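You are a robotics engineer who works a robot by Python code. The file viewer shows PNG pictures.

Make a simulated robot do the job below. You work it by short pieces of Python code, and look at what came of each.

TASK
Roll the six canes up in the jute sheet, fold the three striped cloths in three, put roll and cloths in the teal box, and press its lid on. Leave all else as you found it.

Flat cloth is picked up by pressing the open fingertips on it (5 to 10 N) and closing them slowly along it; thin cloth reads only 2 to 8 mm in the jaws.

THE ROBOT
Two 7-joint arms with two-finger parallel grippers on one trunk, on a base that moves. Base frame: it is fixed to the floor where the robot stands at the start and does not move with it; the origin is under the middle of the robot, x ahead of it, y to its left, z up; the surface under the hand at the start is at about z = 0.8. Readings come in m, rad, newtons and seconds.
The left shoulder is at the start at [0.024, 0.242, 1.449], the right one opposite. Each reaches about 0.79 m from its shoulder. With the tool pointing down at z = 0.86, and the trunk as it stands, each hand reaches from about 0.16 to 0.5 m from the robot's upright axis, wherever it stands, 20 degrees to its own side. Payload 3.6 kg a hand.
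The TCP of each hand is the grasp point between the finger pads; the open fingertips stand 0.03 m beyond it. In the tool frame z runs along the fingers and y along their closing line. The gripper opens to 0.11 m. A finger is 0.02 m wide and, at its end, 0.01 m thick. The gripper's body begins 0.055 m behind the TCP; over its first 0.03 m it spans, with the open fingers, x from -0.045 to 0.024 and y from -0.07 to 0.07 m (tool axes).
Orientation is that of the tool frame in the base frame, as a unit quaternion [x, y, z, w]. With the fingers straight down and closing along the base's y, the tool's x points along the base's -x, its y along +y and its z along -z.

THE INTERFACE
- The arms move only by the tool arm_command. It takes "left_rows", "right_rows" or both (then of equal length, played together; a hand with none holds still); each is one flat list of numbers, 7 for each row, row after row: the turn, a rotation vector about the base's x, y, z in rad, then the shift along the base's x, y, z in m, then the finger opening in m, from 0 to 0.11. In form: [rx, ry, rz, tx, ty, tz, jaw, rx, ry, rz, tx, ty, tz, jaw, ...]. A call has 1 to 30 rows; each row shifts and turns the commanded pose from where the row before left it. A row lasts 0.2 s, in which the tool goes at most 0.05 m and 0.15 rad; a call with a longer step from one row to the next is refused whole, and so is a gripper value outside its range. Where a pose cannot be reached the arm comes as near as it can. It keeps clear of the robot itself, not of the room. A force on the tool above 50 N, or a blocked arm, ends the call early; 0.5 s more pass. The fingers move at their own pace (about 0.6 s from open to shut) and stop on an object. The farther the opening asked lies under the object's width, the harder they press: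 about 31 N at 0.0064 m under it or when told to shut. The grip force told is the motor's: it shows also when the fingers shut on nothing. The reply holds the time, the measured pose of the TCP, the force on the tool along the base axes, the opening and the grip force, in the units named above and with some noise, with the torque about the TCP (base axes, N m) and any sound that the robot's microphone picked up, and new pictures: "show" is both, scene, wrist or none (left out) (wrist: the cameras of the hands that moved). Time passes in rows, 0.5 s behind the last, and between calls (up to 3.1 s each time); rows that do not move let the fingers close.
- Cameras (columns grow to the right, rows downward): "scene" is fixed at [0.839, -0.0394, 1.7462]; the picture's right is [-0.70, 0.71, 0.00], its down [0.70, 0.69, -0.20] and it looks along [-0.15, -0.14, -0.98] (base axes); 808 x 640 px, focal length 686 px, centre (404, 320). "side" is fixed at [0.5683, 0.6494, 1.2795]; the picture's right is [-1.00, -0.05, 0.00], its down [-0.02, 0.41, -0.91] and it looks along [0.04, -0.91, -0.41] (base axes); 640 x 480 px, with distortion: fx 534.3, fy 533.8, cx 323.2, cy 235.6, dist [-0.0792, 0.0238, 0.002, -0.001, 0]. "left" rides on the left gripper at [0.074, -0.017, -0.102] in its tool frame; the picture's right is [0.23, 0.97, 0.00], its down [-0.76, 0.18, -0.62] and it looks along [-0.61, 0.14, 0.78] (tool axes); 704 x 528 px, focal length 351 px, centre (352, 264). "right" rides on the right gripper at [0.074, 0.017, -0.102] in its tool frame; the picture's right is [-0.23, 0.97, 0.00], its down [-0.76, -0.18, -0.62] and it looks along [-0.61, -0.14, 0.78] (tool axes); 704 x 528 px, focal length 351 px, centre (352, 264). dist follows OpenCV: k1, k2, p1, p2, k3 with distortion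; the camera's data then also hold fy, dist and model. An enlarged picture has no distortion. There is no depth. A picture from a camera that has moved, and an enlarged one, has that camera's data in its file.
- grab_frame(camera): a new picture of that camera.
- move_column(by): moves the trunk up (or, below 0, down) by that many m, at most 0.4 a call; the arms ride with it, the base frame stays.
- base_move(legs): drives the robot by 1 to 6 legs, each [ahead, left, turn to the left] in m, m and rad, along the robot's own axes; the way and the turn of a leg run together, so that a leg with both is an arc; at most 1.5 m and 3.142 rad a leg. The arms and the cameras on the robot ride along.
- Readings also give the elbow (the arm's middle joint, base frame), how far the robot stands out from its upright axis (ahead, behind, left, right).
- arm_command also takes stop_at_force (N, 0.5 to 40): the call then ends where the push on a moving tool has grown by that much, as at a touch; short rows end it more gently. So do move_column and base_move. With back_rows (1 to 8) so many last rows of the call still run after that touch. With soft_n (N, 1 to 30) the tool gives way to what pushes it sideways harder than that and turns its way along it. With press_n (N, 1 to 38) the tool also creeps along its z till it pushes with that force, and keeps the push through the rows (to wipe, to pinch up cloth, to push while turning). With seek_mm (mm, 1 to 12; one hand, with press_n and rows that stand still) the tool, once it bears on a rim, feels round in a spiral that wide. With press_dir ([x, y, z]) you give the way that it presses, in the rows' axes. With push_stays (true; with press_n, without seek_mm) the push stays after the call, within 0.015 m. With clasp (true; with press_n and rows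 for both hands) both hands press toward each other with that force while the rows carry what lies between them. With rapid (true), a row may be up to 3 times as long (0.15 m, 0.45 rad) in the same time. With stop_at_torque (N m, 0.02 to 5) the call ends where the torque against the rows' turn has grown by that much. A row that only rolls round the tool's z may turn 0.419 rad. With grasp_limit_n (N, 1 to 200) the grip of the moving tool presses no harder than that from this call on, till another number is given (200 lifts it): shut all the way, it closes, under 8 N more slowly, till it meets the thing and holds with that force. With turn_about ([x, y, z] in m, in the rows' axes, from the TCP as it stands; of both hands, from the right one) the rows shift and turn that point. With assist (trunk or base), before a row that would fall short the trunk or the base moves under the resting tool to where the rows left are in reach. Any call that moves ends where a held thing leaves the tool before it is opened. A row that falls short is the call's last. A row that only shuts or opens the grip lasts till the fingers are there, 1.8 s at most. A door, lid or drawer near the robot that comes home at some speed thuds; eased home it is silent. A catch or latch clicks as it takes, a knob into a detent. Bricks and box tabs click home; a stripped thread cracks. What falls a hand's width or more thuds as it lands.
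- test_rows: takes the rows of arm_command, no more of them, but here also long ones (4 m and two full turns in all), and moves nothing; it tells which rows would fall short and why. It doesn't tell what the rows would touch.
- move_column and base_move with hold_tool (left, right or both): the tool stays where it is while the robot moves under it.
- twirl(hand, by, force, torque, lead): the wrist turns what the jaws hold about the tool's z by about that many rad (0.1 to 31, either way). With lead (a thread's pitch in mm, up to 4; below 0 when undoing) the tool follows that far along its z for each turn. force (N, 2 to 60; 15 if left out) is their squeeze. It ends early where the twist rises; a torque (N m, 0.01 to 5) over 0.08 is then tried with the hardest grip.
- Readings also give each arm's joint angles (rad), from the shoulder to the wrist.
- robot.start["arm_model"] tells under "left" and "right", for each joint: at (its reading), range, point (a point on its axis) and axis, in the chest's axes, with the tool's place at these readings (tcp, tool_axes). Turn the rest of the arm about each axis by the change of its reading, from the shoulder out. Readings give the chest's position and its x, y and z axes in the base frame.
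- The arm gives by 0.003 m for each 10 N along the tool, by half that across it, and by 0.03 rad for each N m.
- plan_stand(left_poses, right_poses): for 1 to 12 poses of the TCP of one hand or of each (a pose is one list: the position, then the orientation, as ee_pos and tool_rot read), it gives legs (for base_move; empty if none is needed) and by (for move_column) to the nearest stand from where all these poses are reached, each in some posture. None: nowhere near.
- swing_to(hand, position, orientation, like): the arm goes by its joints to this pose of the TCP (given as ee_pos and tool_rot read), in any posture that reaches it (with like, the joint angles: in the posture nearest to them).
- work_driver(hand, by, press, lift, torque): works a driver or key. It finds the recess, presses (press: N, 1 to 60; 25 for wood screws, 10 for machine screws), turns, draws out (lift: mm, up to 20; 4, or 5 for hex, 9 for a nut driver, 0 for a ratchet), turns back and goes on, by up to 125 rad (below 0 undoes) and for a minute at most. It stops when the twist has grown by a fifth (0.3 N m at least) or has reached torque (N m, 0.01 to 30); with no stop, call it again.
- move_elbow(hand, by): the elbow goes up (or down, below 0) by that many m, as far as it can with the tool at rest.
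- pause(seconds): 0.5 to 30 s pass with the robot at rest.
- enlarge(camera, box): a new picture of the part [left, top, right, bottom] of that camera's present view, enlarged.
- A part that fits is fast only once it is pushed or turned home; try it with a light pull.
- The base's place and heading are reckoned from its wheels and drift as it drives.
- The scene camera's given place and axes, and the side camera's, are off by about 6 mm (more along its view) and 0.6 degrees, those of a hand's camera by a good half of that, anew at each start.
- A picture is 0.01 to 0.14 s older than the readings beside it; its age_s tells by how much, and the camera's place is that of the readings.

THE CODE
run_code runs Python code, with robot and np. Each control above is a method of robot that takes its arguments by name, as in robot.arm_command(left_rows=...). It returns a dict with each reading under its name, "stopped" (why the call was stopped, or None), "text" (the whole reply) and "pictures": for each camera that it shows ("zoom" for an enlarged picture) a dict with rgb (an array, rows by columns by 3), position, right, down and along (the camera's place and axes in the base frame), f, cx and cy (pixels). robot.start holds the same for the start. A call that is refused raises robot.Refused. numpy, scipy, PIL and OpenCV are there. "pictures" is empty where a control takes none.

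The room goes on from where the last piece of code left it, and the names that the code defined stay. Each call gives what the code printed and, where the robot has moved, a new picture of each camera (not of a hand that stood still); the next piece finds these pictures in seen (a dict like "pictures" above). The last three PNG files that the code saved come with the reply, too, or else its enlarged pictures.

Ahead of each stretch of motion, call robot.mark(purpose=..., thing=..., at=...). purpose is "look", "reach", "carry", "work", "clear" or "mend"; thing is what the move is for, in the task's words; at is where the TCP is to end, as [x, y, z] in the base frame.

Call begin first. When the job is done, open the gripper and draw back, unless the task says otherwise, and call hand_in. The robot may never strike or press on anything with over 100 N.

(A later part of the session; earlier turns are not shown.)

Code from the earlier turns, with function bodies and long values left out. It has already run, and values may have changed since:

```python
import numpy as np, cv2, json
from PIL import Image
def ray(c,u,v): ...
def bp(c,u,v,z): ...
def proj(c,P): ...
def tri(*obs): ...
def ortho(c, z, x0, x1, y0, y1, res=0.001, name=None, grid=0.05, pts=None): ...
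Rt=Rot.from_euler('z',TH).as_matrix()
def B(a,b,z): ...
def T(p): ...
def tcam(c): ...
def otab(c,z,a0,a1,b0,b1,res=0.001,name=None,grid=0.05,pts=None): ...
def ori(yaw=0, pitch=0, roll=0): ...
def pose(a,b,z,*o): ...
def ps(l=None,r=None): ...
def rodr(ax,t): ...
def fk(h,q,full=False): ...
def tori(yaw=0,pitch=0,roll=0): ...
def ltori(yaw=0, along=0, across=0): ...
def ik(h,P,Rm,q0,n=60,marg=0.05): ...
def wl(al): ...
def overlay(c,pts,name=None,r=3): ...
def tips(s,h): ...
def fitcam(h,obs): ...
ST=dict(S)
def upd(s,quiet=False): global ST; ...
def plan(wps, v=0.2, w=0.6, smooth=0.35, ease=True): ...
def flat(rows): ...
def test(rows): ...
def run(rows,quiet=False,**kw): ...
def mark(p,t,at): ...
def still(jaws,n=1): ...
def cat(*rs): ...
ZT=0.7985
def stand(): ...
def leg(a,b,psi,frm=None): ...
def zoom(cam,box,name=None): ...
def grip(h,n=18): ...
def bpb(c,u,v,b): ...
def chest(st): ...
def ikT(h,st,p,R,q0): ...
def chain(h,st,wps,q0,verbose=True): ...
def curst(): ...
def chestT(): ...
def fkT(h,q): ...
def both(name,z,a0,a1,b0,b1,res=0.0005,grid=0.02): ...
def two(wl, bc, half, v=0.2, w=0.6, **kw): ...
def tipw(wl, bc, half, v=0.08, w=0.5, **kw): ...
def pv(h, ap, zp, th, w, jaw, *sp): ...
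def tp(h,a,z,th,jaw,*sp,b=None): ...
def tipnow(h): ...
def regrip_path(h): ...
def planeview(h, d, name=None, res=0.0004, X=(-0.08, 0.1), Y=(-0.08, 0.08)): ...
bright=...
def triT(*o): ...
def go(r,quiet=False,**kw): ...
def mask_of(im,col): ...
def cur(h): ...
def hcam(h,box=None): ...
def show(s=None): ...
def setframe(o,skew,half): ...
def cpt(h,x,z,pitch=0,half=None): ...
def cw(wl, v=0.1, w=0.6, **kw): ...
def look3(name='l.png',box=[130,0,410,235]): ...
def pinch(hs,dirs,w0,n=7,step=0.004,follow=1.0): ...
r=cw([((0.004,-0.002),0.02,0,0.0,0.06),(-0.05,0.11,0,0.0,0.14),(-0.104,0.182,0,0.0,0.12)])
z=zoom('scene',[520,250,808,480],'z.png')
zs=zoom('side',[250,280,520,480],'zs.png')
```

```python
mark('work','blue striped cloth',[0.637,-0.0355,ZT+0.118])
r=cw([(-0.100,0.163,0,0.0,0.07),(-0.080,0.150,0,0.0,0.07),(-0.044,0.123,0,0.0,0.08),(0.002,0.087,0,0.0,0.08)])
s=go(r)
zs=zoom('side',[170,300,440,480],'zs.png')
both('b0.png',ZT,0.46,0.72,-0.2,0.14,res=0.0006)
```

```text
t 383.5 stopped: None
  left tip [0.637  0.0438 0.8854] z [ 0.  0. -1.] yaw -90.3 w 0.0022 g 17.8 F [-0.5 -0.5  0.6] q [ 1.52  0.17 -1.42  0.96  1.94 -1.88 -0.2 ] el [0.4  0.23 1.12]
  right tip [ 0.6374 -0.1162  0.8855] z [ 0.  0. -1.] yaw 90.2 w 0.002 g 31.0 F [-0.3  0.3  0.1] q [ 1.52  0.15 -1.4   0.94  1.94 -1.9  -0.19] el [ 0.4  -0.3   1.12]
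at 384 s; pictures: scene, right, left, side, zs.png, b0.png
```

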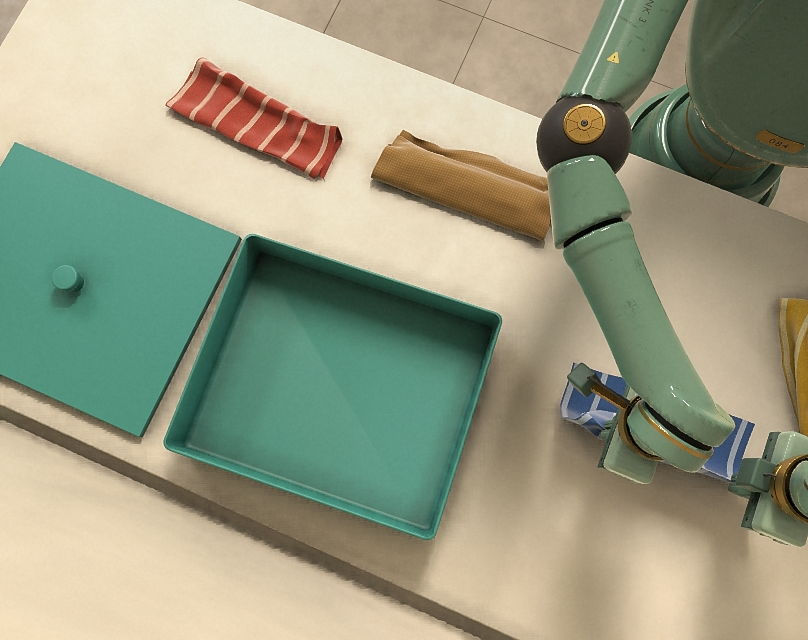

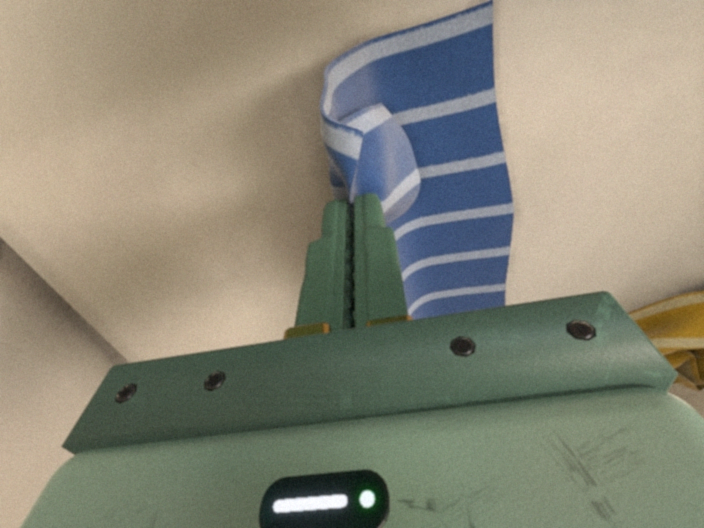

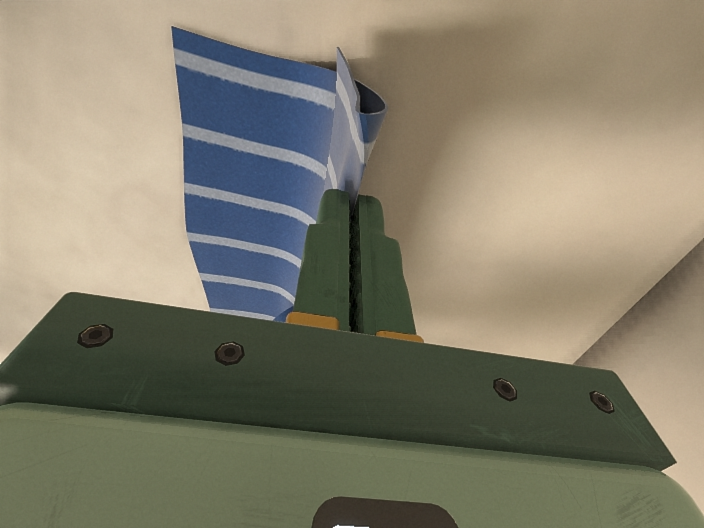

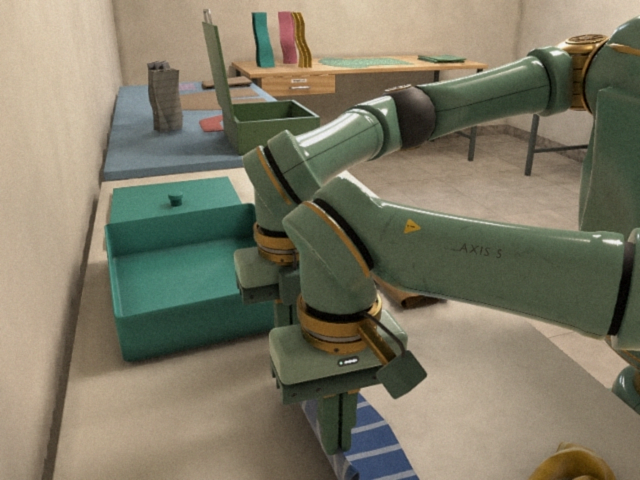

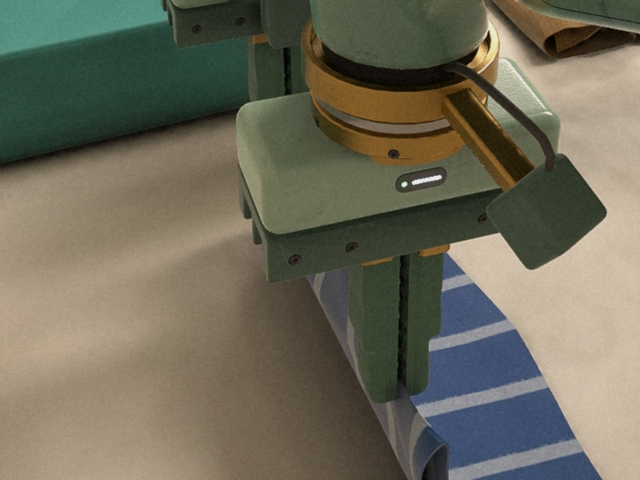

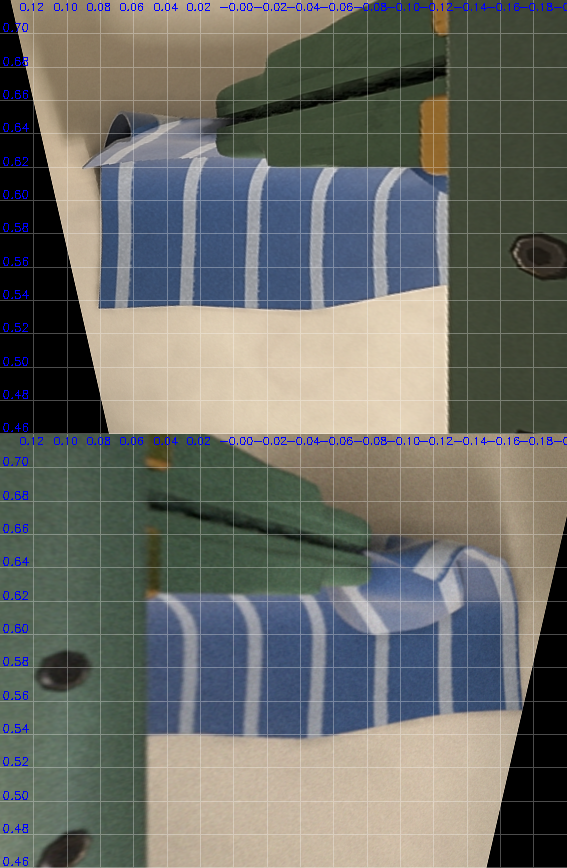

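```python
mark('work','blue striped cloth',[0.55,-0.0355,ZT+0.042])
r=cw([((0.0,0.002),0.077,0,0.0,0.06),((-0.027,-0.022),0.069,0,0.0,0.07),((-0.052,-0.044),0.055,0,0.0,0.07),((-0.073,-0.063),0.035,0,0.0,0.07),((-0.091,-0.080),0.011,0,0.0,0.06)])
s=go(r)
zs=zoom('side',[220,300,490,480],'zs.png')
both('b0.png',ZT,0.46,0.72,-0.2,0.14,res=0.0006)
```

```text
t 386.5 stopped: None
  left tip [0.5442 0.045  0.8092] z [-0. -0. -1.] yaw -89.9 w 0.0022 g 17.7 F [-0.1 -0.5  0.7] q [ 1.36  0.36 -1.5   1.44  1.79 -1.76  0.05] el [0.38 0.29 1.07]
  right tip [ 0.5545 -0.1155  0.809 ] z [-0. -0. -1.] yaw 89.8 w 0.002 g 31.4 F [-0.3  0.6  0.1] q [ 1.36  0.32 -1.48  1.37  1.8  -1.79  0.04] el [ 0.38 -0.35  1.07]
at 386 s; pictures: scene, right, left, side, zs.png, b0.png
```

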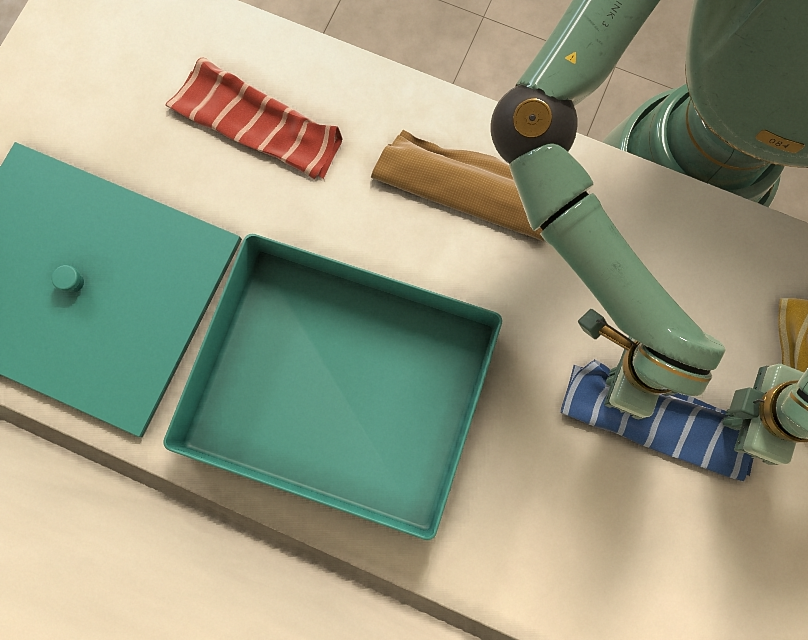

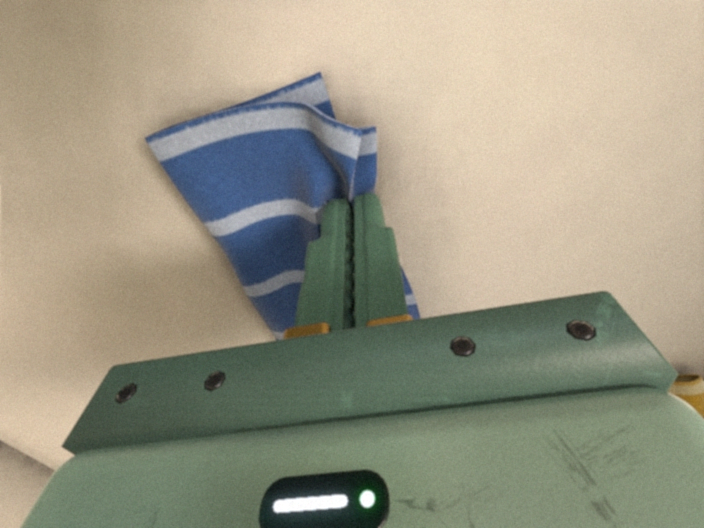

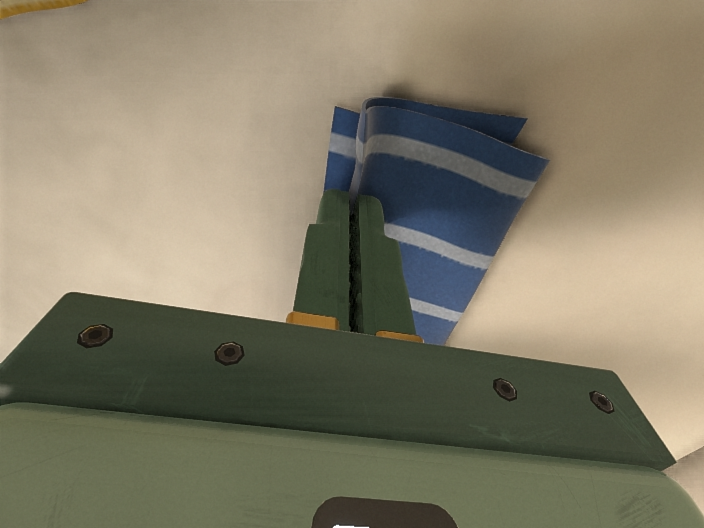

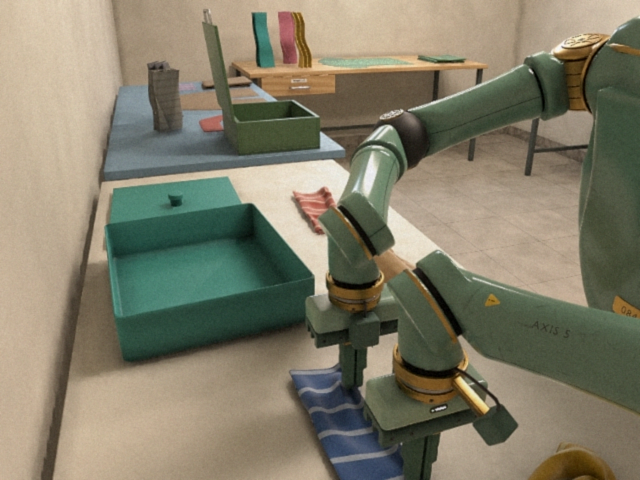

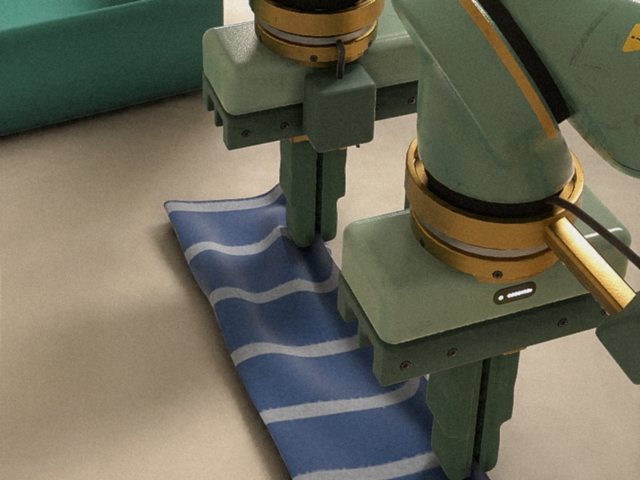

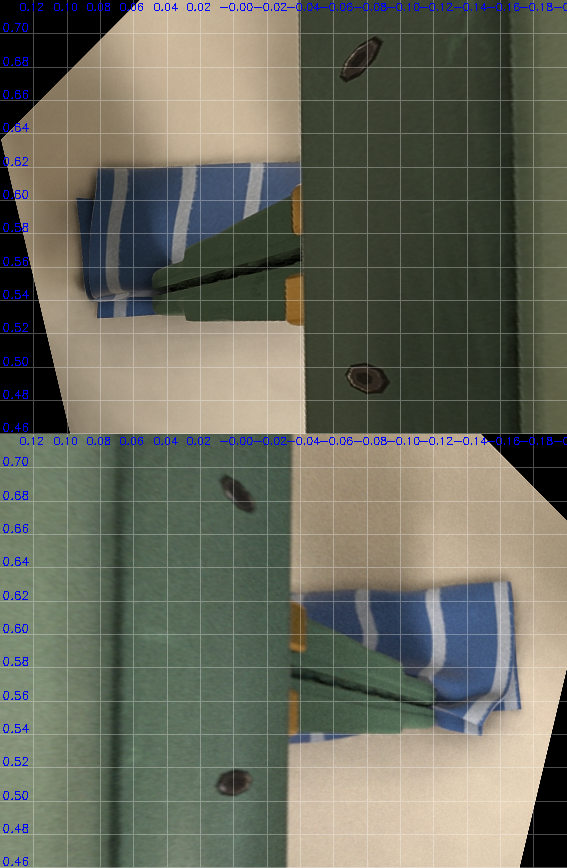

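```python
mark('clear','blue striped cloth',[0.47,-0.0355,ZT+0.16])
r=cw([((-0.091,-0.080),0.011,0,0.016,0.05),((-0.109,-0.098),0.013,0,0.016,0.04),((-0.116,-0.105),0.035,0,0.02,0.08),(-0.17,0.13,0,0.034,0.2)])
s=go(r)
z=zoom('scene',[520,280,808,510],'z.png')
zs=zoom('side',[220,300,490,480],'zs.png')
both('b0.png',ZT+0.003,0.5,0.7,-0.2,0.14,res=0.0005)
```

```text
t 388.9 stopped: None
  left tip [0.4646 0.0452 0.9297] z [ 0.    0.01 -1.  ] yaw -90.0 w 0.0332 g 0.0 F [ 0.2 -0.7  0.3] q [ 1.64  0.5  -1.55  1.92  2.11 -1.92  0.46] el [0.38 0.33 1.15]
  right tip [ 0.4643 -0.1151  0.9286] z [ 0. -0. -1.] yaw 90.2 w 0.033 g 0.0 F [-0.5  0.5  0. ] q [ 1.63  0.48 -1.53  1.9   2.12 -1.94  0.48] el [ 0.39 -0.4   1.15]
at 389 s; pictures: scene, right, left, side, z.png, zs.png, b0.png
```

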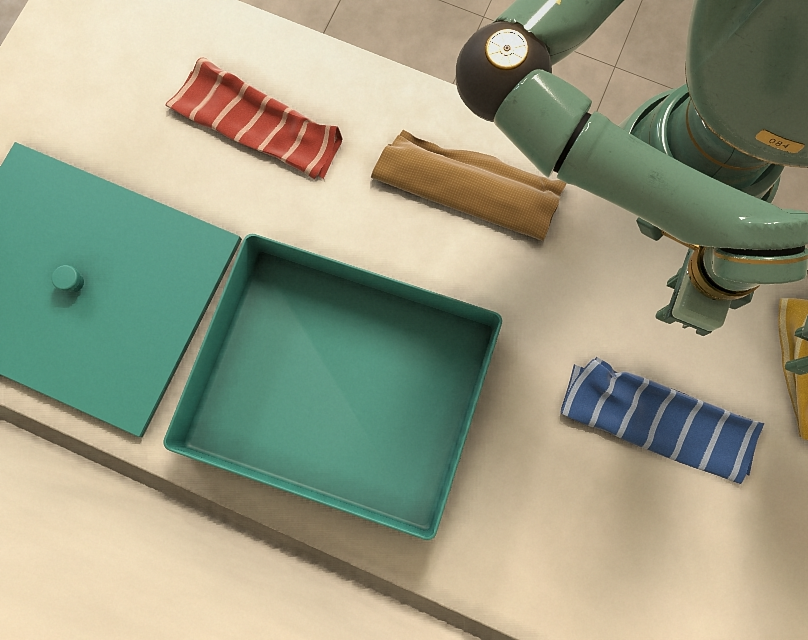

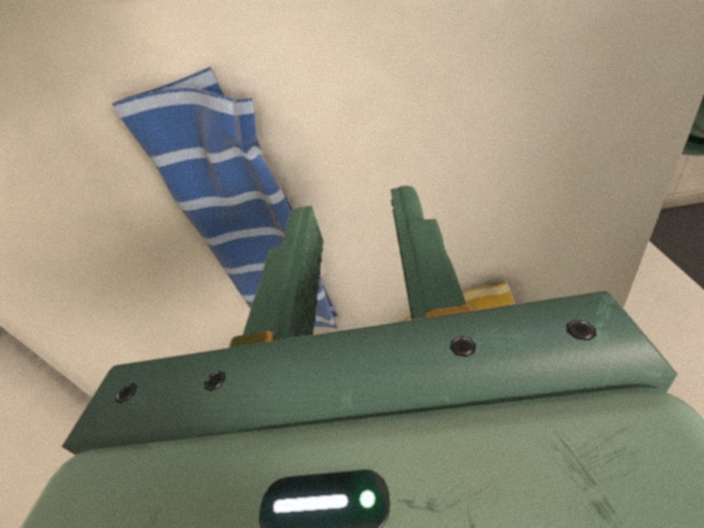

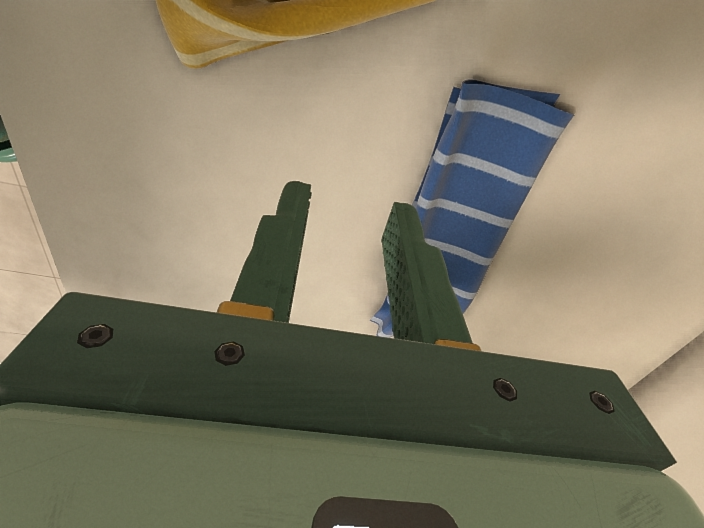

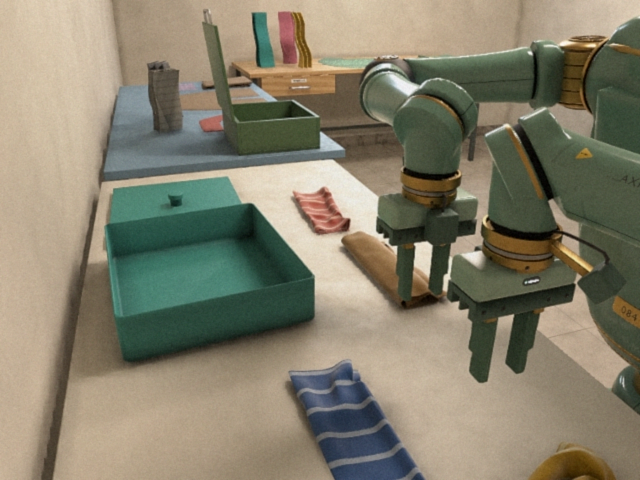

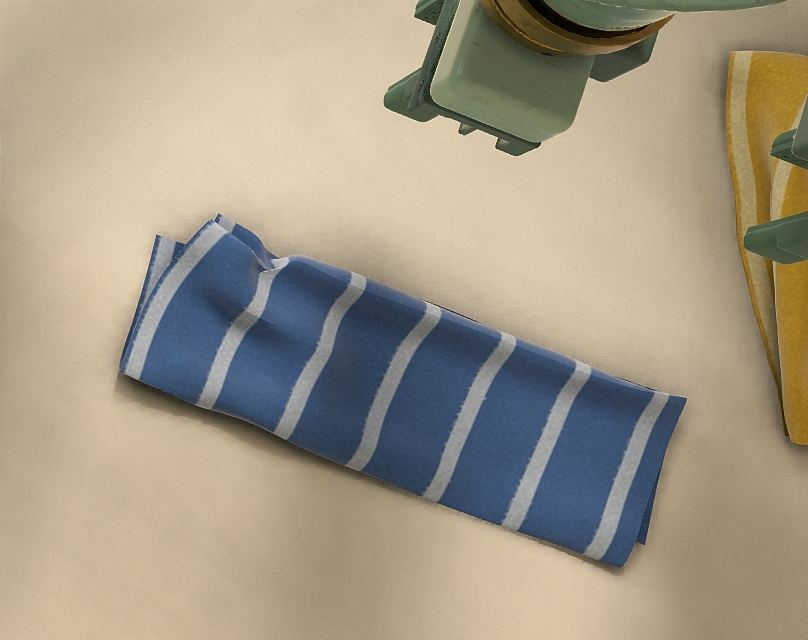

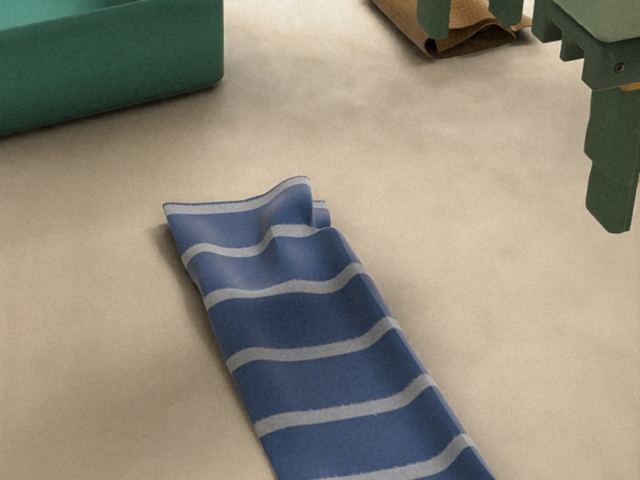

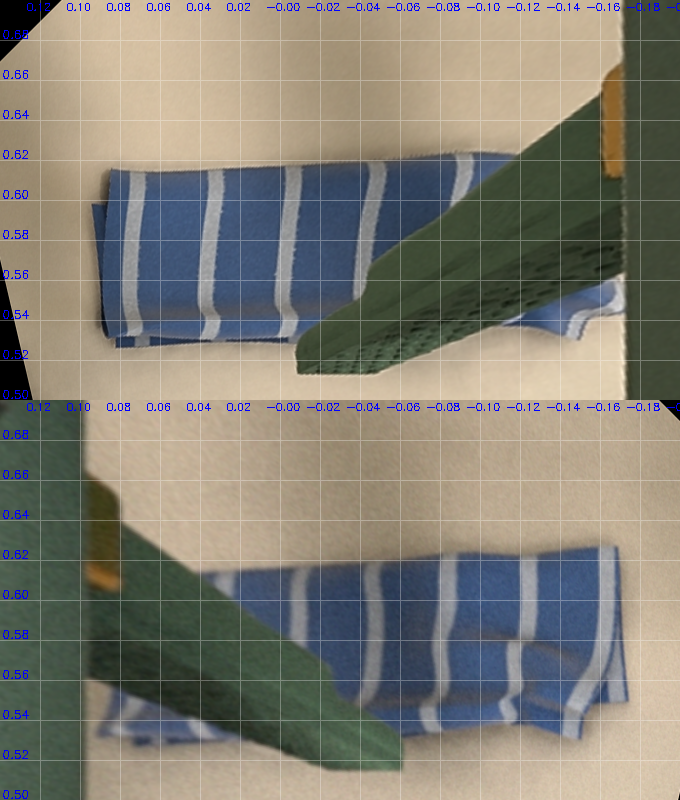

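```python
mark('reach','yellow striped cloth',[0.44,0.16,ZT+0.22])
upd(robot.base_move(legs=[leg(0.0,0.16,0)]),True)
upd(robot.move_column(by=0.06))
print(stand(),ST['chest position'])
both('b0.png',ZT+0.003,0.26,0.6,0.0,0.34,res=0.0005)
```

```text
t 396.3 stopped: None
  left tip [0.4384 0.2336 0.9877] z [-0.    0.01 -1.  ] yaw -90.0 w 0.0332 g 0.1 F [-0.1 -0.1  0.2] q [ 1.74  0.47 -1.73  1.84  2.11 -1.72  0.32] el [0.34 0.51 1.25]
  right tip [0.4387 0.0743 0.9874] z [ 0.01 -0.   -1.  ] yaw 90.1 w 0.033 g 0.1 F [-0.3  0.   0.2] q [ 1.75  0.45 -1.73  1.83  2.12 -1.72  0.33] el [ 0.35 -0.2   1.25]
   stops so far: 1
[ 0.00188374  0.15396462 -0.18704048] [-0.0231, 0.1513, 1.2386]
at 396 s; pictures: scene, right, left, side, b0.png
```

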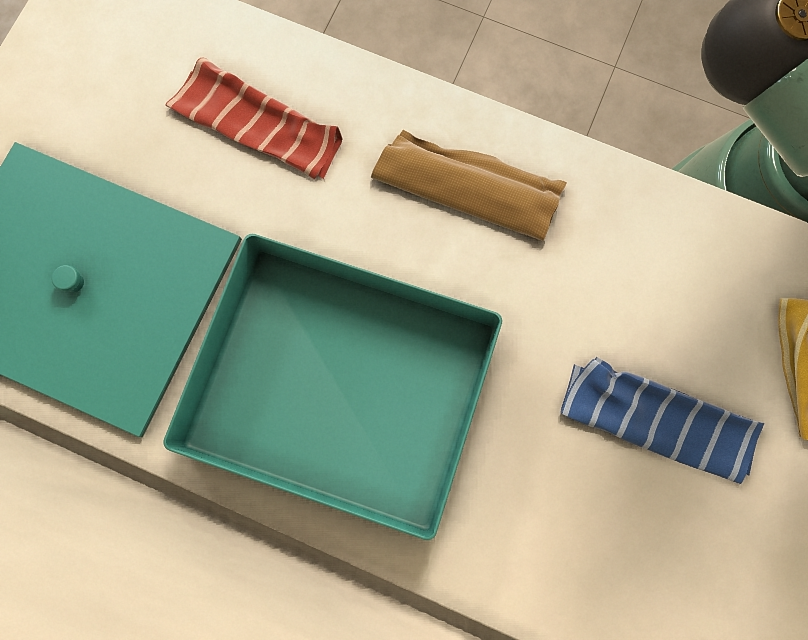

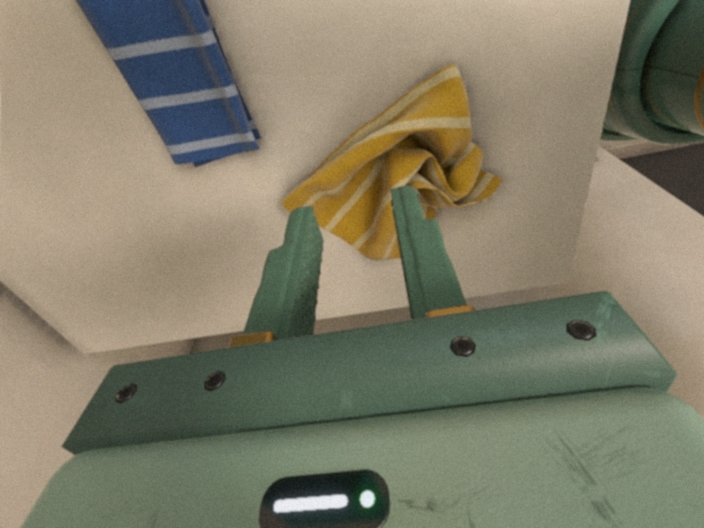

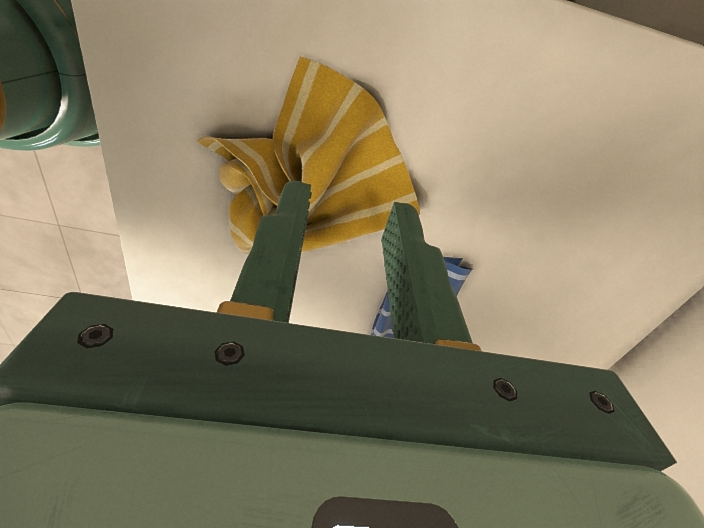

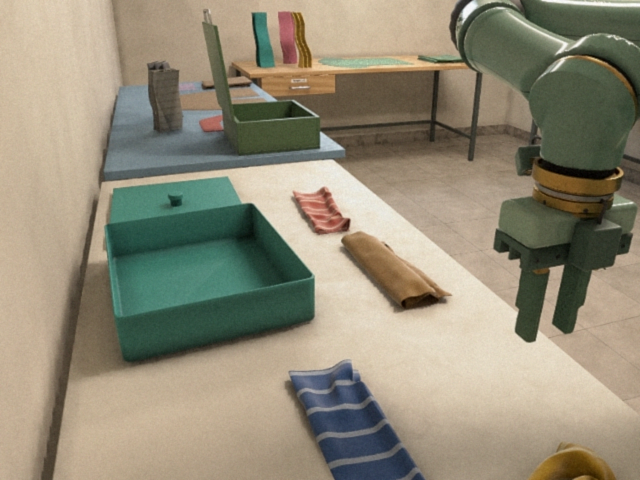

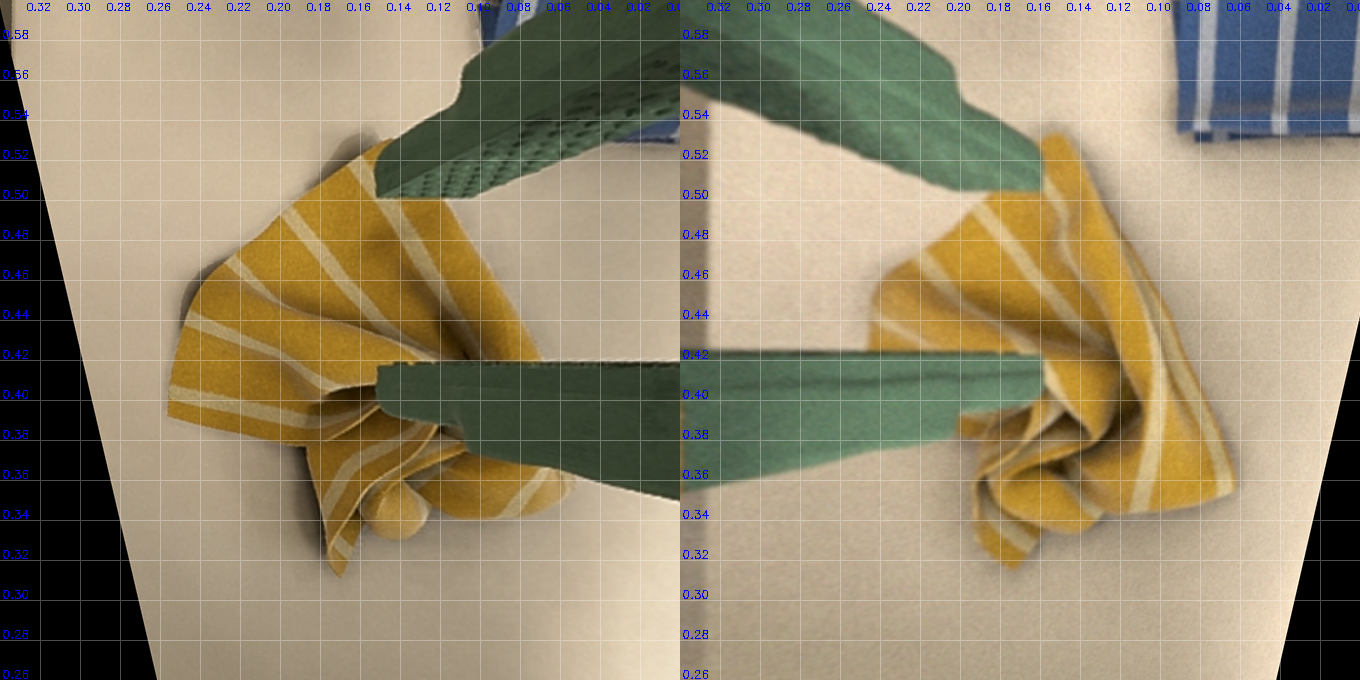

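```python
print([k for k in ST]); print(ST['text'])
for k in ST:
    if k.startswith('stop') or 'bump' in k or 'base' in k: print(k,ST[k])
c=hcam('left',[180,30,450,270]); Image.fromarray(c['rgb']).save('l.png'); zl=c
c=hcam('right',[260,40,530,280]); Image.fromarray(c['rgb']).save('r.png'); zr=c
z=zoom('scene',[708,280,808,460],'z.png')
```

```text
['stopped', 'text', 'time', 'left_ee_pos', 'left_tool_rot', 'left_wrist_force', 'left_torque', 'left_width', 'left_finger_force', 'left_joint angles', 'left_elbow', 'right_ee_pos', 'right_tool_rot', 'right_wrist_force', 'right_torque', 'right_width', 'right_finger_force', 'right_joint angles', 'right_elbow', 'trunk travel left (down, up)', 'robot x, y, heading', 'stands out', 'chest position', 'chest axes', 'pictures', 'arm_model', "left joints allow a turn about the tool's z of", 'stopped in row 9 (left hand)', "right joints allow a turn about the tool's z of", 'stopped in row 8 (left hand)', 'left_mean force', 'right_mean force', 'stopped in row 6 (left hand)', 'left hand out of reach, approached as far as the arm can', 'right hand out of reach, approached as far as the arm can', 'stops so far', 'stopped in leg 1']
time: 396.3
left_ee_pos: [0.3168, 0.3746, 1.0177]
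left_tool_rot: [0.566, 0.825, 0.001, -0.003]
left_wrist_force: [-0.1, -0.1, 0.2]
left_torque: [0.03, 0.0, -0.01]
left_width: 0.0332
left_finger_force: 0.1
left_joint angles: [1.735, 0.469, -1.731, 1.838, 2.114, -1.723, 0.318]
left_elbow: [0.136, 0.596, 1.2489]
right_ee_pos: [0.3766, 0.2228, 1.0224]
right_tool_rot: [0.825, -0.565, 0.002, -0.002]
right_wrist_force: [-0.3, -0.1, 0.2]
right_torque: [0.0, -0.04, 0.02]
right_width: 0.033
right_finger_force: 0.1
right_joint angles: [1.747, 0.45, -1.731, 1.831, 2.119, -1.716, 0.326]
right_elbow: [0.395, -0.0639, 1.2528]
trunk travel left (down, up): [-0.353, 0.411]
robot x, y, heading: [-0.0602, 0.1418, 0.365]
stands out: [0.5, 0.31, 0.42, 0.41]
chest position: [-0.0231, 0.1513, 1.2386]
chest axes: [[0.9269, 0.36, -0.1062], [-0.362, 0.9322, 0.0], [0.099, 0.0384, 0.9943]]
stops so far: 1
stopped None
stopped in row 9 (left hand) the force on the tool changed by as much as was asked; the commanded pose now lies on the row's line, as far along as the tool got
stopped in row 8 (left hand) the force on the tool changed by as much as was asked; the commanded pose now lies on the row's line, as far along as the tool got
stopped in row 6 (left hand) the force on the tool changed by as much as was asked; the commanded pose now lies on the row's line, as far along as the tool got
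stops so far 1
stopped in leg 1 the robot was blocked (the scanner: something stands in an arm's way); the commanded pose is now the measured one
at 396 s; pictures: l.png, r.png, z.png
```

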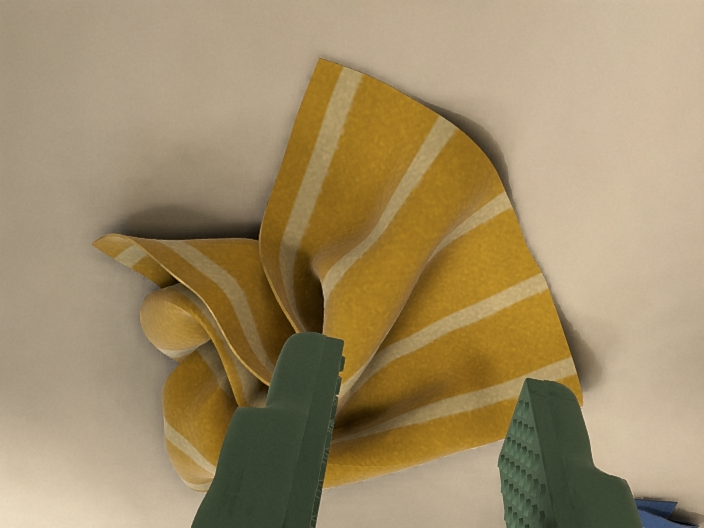

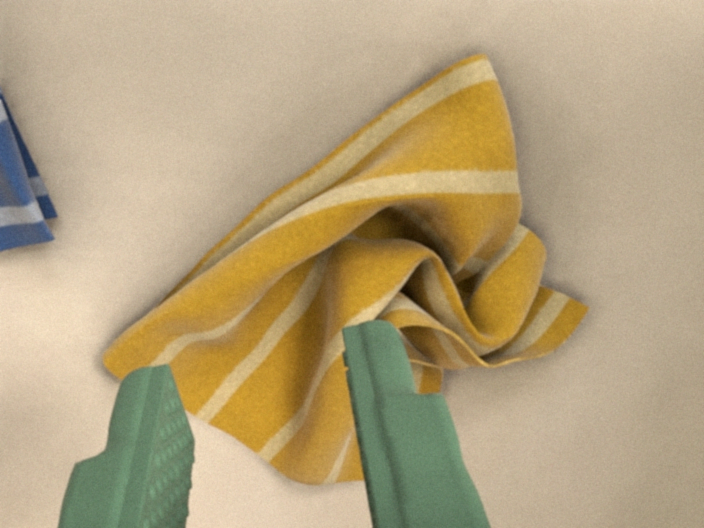

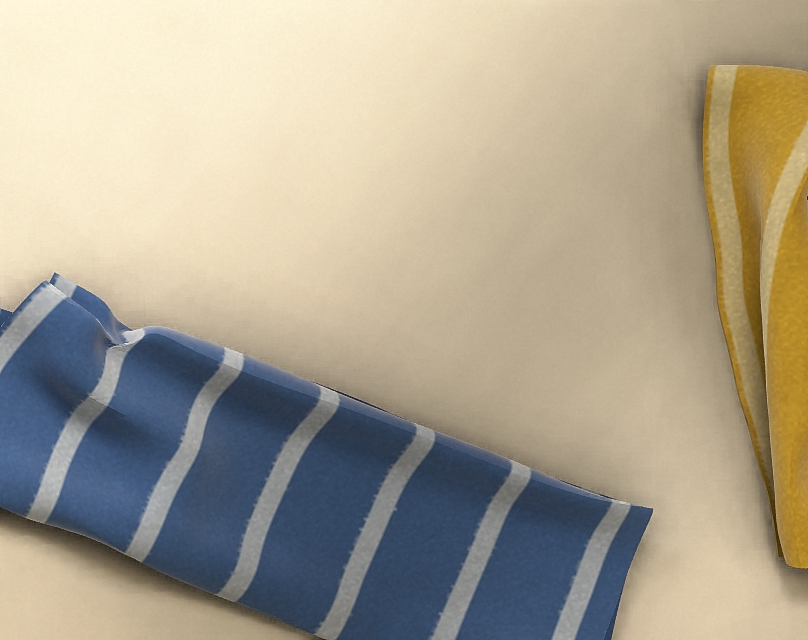

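```python
cr=hcam('right'); cl=hcam('left')
import inspect; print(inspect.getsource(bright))
c=hcam('right',[0,240,420,460]); bright(c,'r1.png')
c=hcam('right',[500,0,704,420]); bright(c,'r2.png')
c=hcam('left',[400,0,704,200]); bright(c,'l1.png')
print(tcam(cr)['position'],tcam(cr)['along'])
```

```text
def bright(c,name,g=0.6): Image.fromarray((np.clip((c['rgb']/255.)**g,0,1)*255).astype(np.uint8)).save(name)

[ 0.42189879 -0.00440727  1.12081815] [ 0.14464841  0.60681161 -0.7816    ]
at 396 s; pictures: r1.png, r2.png, l1.png
```

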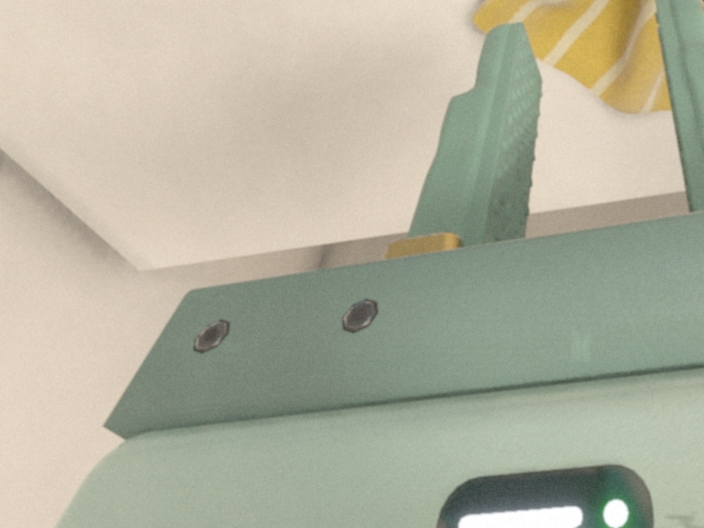

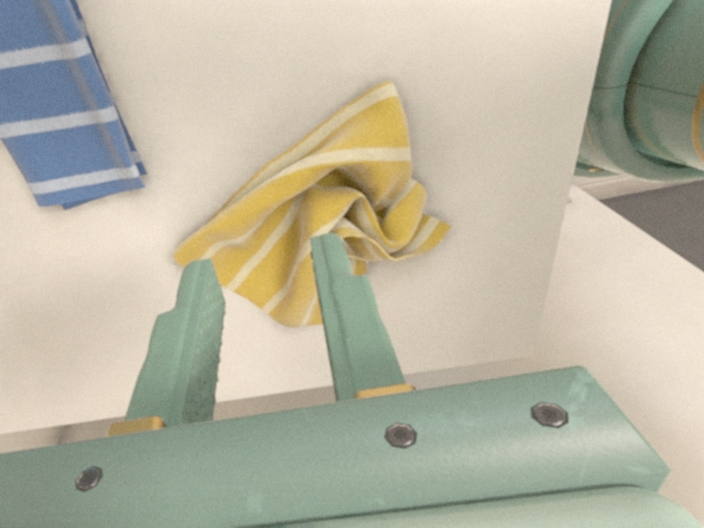

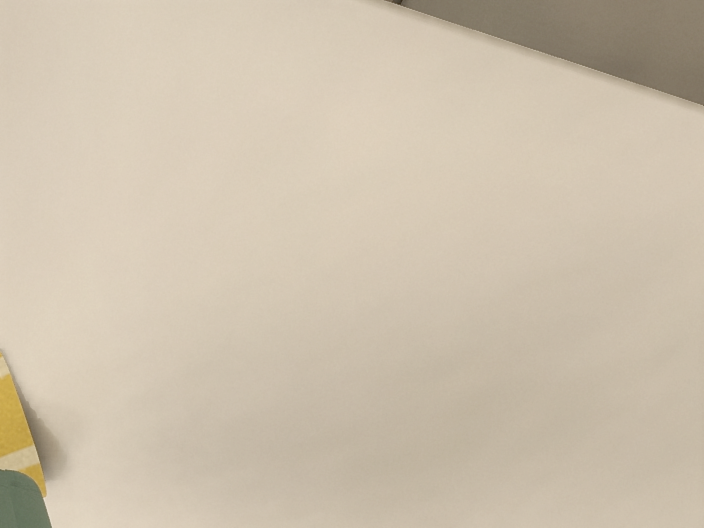

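```python
for uv in [(598,147),(622,160),(704,143),(704,217)]:
    print(uv,T(bp(cr,*uv,0.0)).round(3))
c=hcam('right',[560,100,704,230]); bright(c,'r1.png')
# corner line of the two walls
for uv in [(193,342),(189,352)]:
    o,d=ray(tcam(cr),*uv); print(uv,(o+d*(0.93-o[0])/d[0]).round(3))
print(ST['stands out'])
```

```text
(598, 147) [-0.249  0.571  0.   ]
(622, 160) [-0.334  0.635  0.   ]
(704, 143) [-0.574  0.633  0.   ]
(704, 217) [-0.678  0.935  0.   ]
(193, 342) [0.93  0.545 0.599]
(189, 352) [0.93  0.546 0.626]
[0.5, 0.31, 0.42, 0.41]
at 396 s; pictures: r1.png
```

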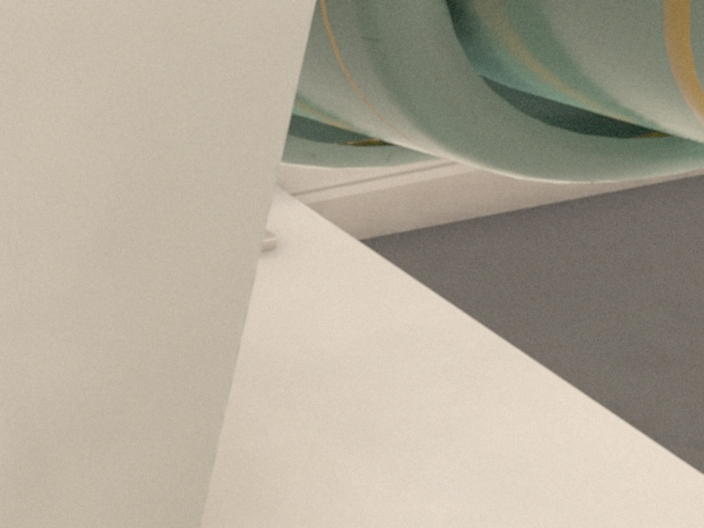

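```python
zl2=hcam('left',[195,110,315,210]); zr2=hcam('right',[410,120,520,220])
Image.fromarray(zl2['rgb']).save('l.png'); Image.fromarray(zr2['rgb']).save('r.png')
print('C3',triT((zl,93,243),(zr,590,305)))
print('C4',T(bp(zl,320,58,ZT+0.001)))
print('C1',triT((zl,583,400),(zr,105,360)))
```

```text
C3 (array([0.3137, 0.1715, 0.8037]), [0.0009, 0.0009])
C4 [0.39265822 0.25594687 0.7995    ]
C1 (array([0.5303, 0.1487, 0.8056]), [0.0007, 0.0007])
at 396 s; pictures: l.png, r.png
```

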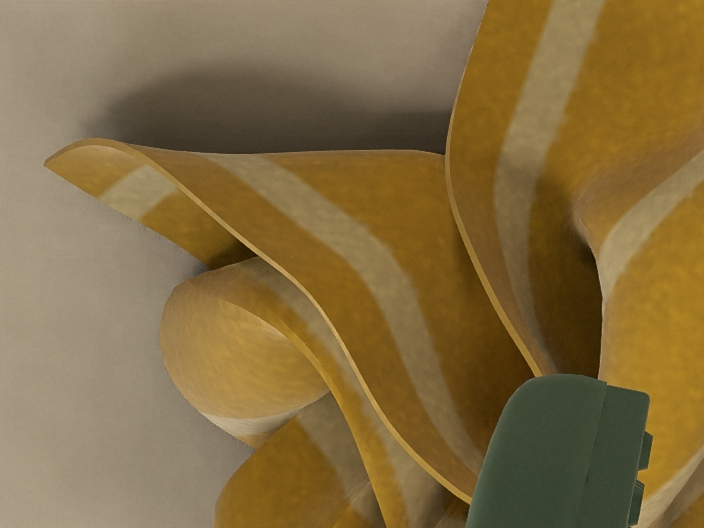

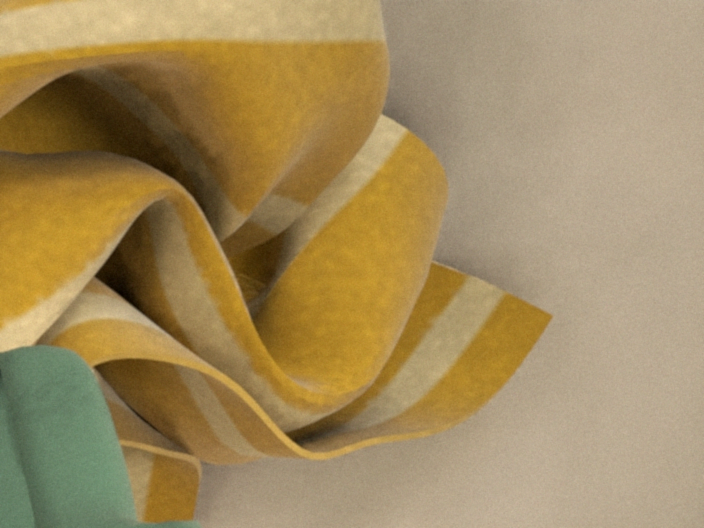

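```python
def dens(P,n=30):
    P=np.array(P,float); return np.vstack([np.linspace(P[i],P[i+1],n) for i in range(len(P)-1)])
def match(c1,P1,c2,P2):
    D=dens(P2)
    for u,v in P1:
        best=min(((tri((c1,u,v),(c2,*q)),tuple(q)) for q in D),key=lambda x:x[0][1][0])
        print((u,v),np.round(best[1]),T(best[0][0]).round(4),best[0][1][0])
print('side edge')
match(zl2,[(45,163),(70,145),(100,141),(135,150),(180,183),(250,245),(305,295),(345,355),(385,420)],zr2,[(552,316),(510,372),(465,418),(420,435),(360,448),(315,457),(280,432),(235,385),(180,364),(120,358)])
print('end edge')
match(zl2,[(100,198),(138,221),(210,267)],zr2,[(552,316),(505,290),(470,275),(432,262)])
print('ball')
match(zl2,[(160,330),(190,400),(215,272)],zr2,[(385,115),(440,160),(446,200),(420,300),(375,385)])
both('b0.png',ZT+0.004,0.29,0.47,0.1,0.28,res=0.0003,grid=0.01)
```

```text
side edge
(45, 163) [552. 316.] [0.3143 0.1718 0.8054] 0.0011
(70, 145) [542. 330.] [0.3166 0.1749 0.8036] 0.0
(100, 141) [513. 368.] [0.3232 0.1788 0.8086] 0.0
(135, 150) [482. 401.] [0.3304 0.1809 0.8143] 0.0001
(180, 183) [442. 427.] [0.3396 0.1802 0.8217] 0.0001
(250, 245) [379. 444.] [0.3527 0.1762 0.8299] 0.0001
(305, 295) [326. 455.] [0.3629 0.1726 0.8359] 0.0
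(345, 355) [285. 435.] [0.3702 0.1654 0.8389] 0.0
(385, 420) [240. 390.] [0.3772 0.1552 0.8386] 0.0
end edge
(100, 198) [516. 296.] [0.3214 0.167  0.804 ] 0.0
(138, 221) [481. 280.] [0.3271 0.1634 0.8018] 0.0
(210, 267) [432. 262.] [0.3375 0.1576 0.802 ] 0.0017
ball
(160, 330) [446. 199.] [0.3328 0.1453 0.8044] 0.0012
(190, 400) [430. 262.] [0.3429 0.1451 0.8269] 0.0
(215, 272) [406. 132.] [0.3331 0.1443 0.7749] 0.0
at 396 s; pictures: b0.png
```

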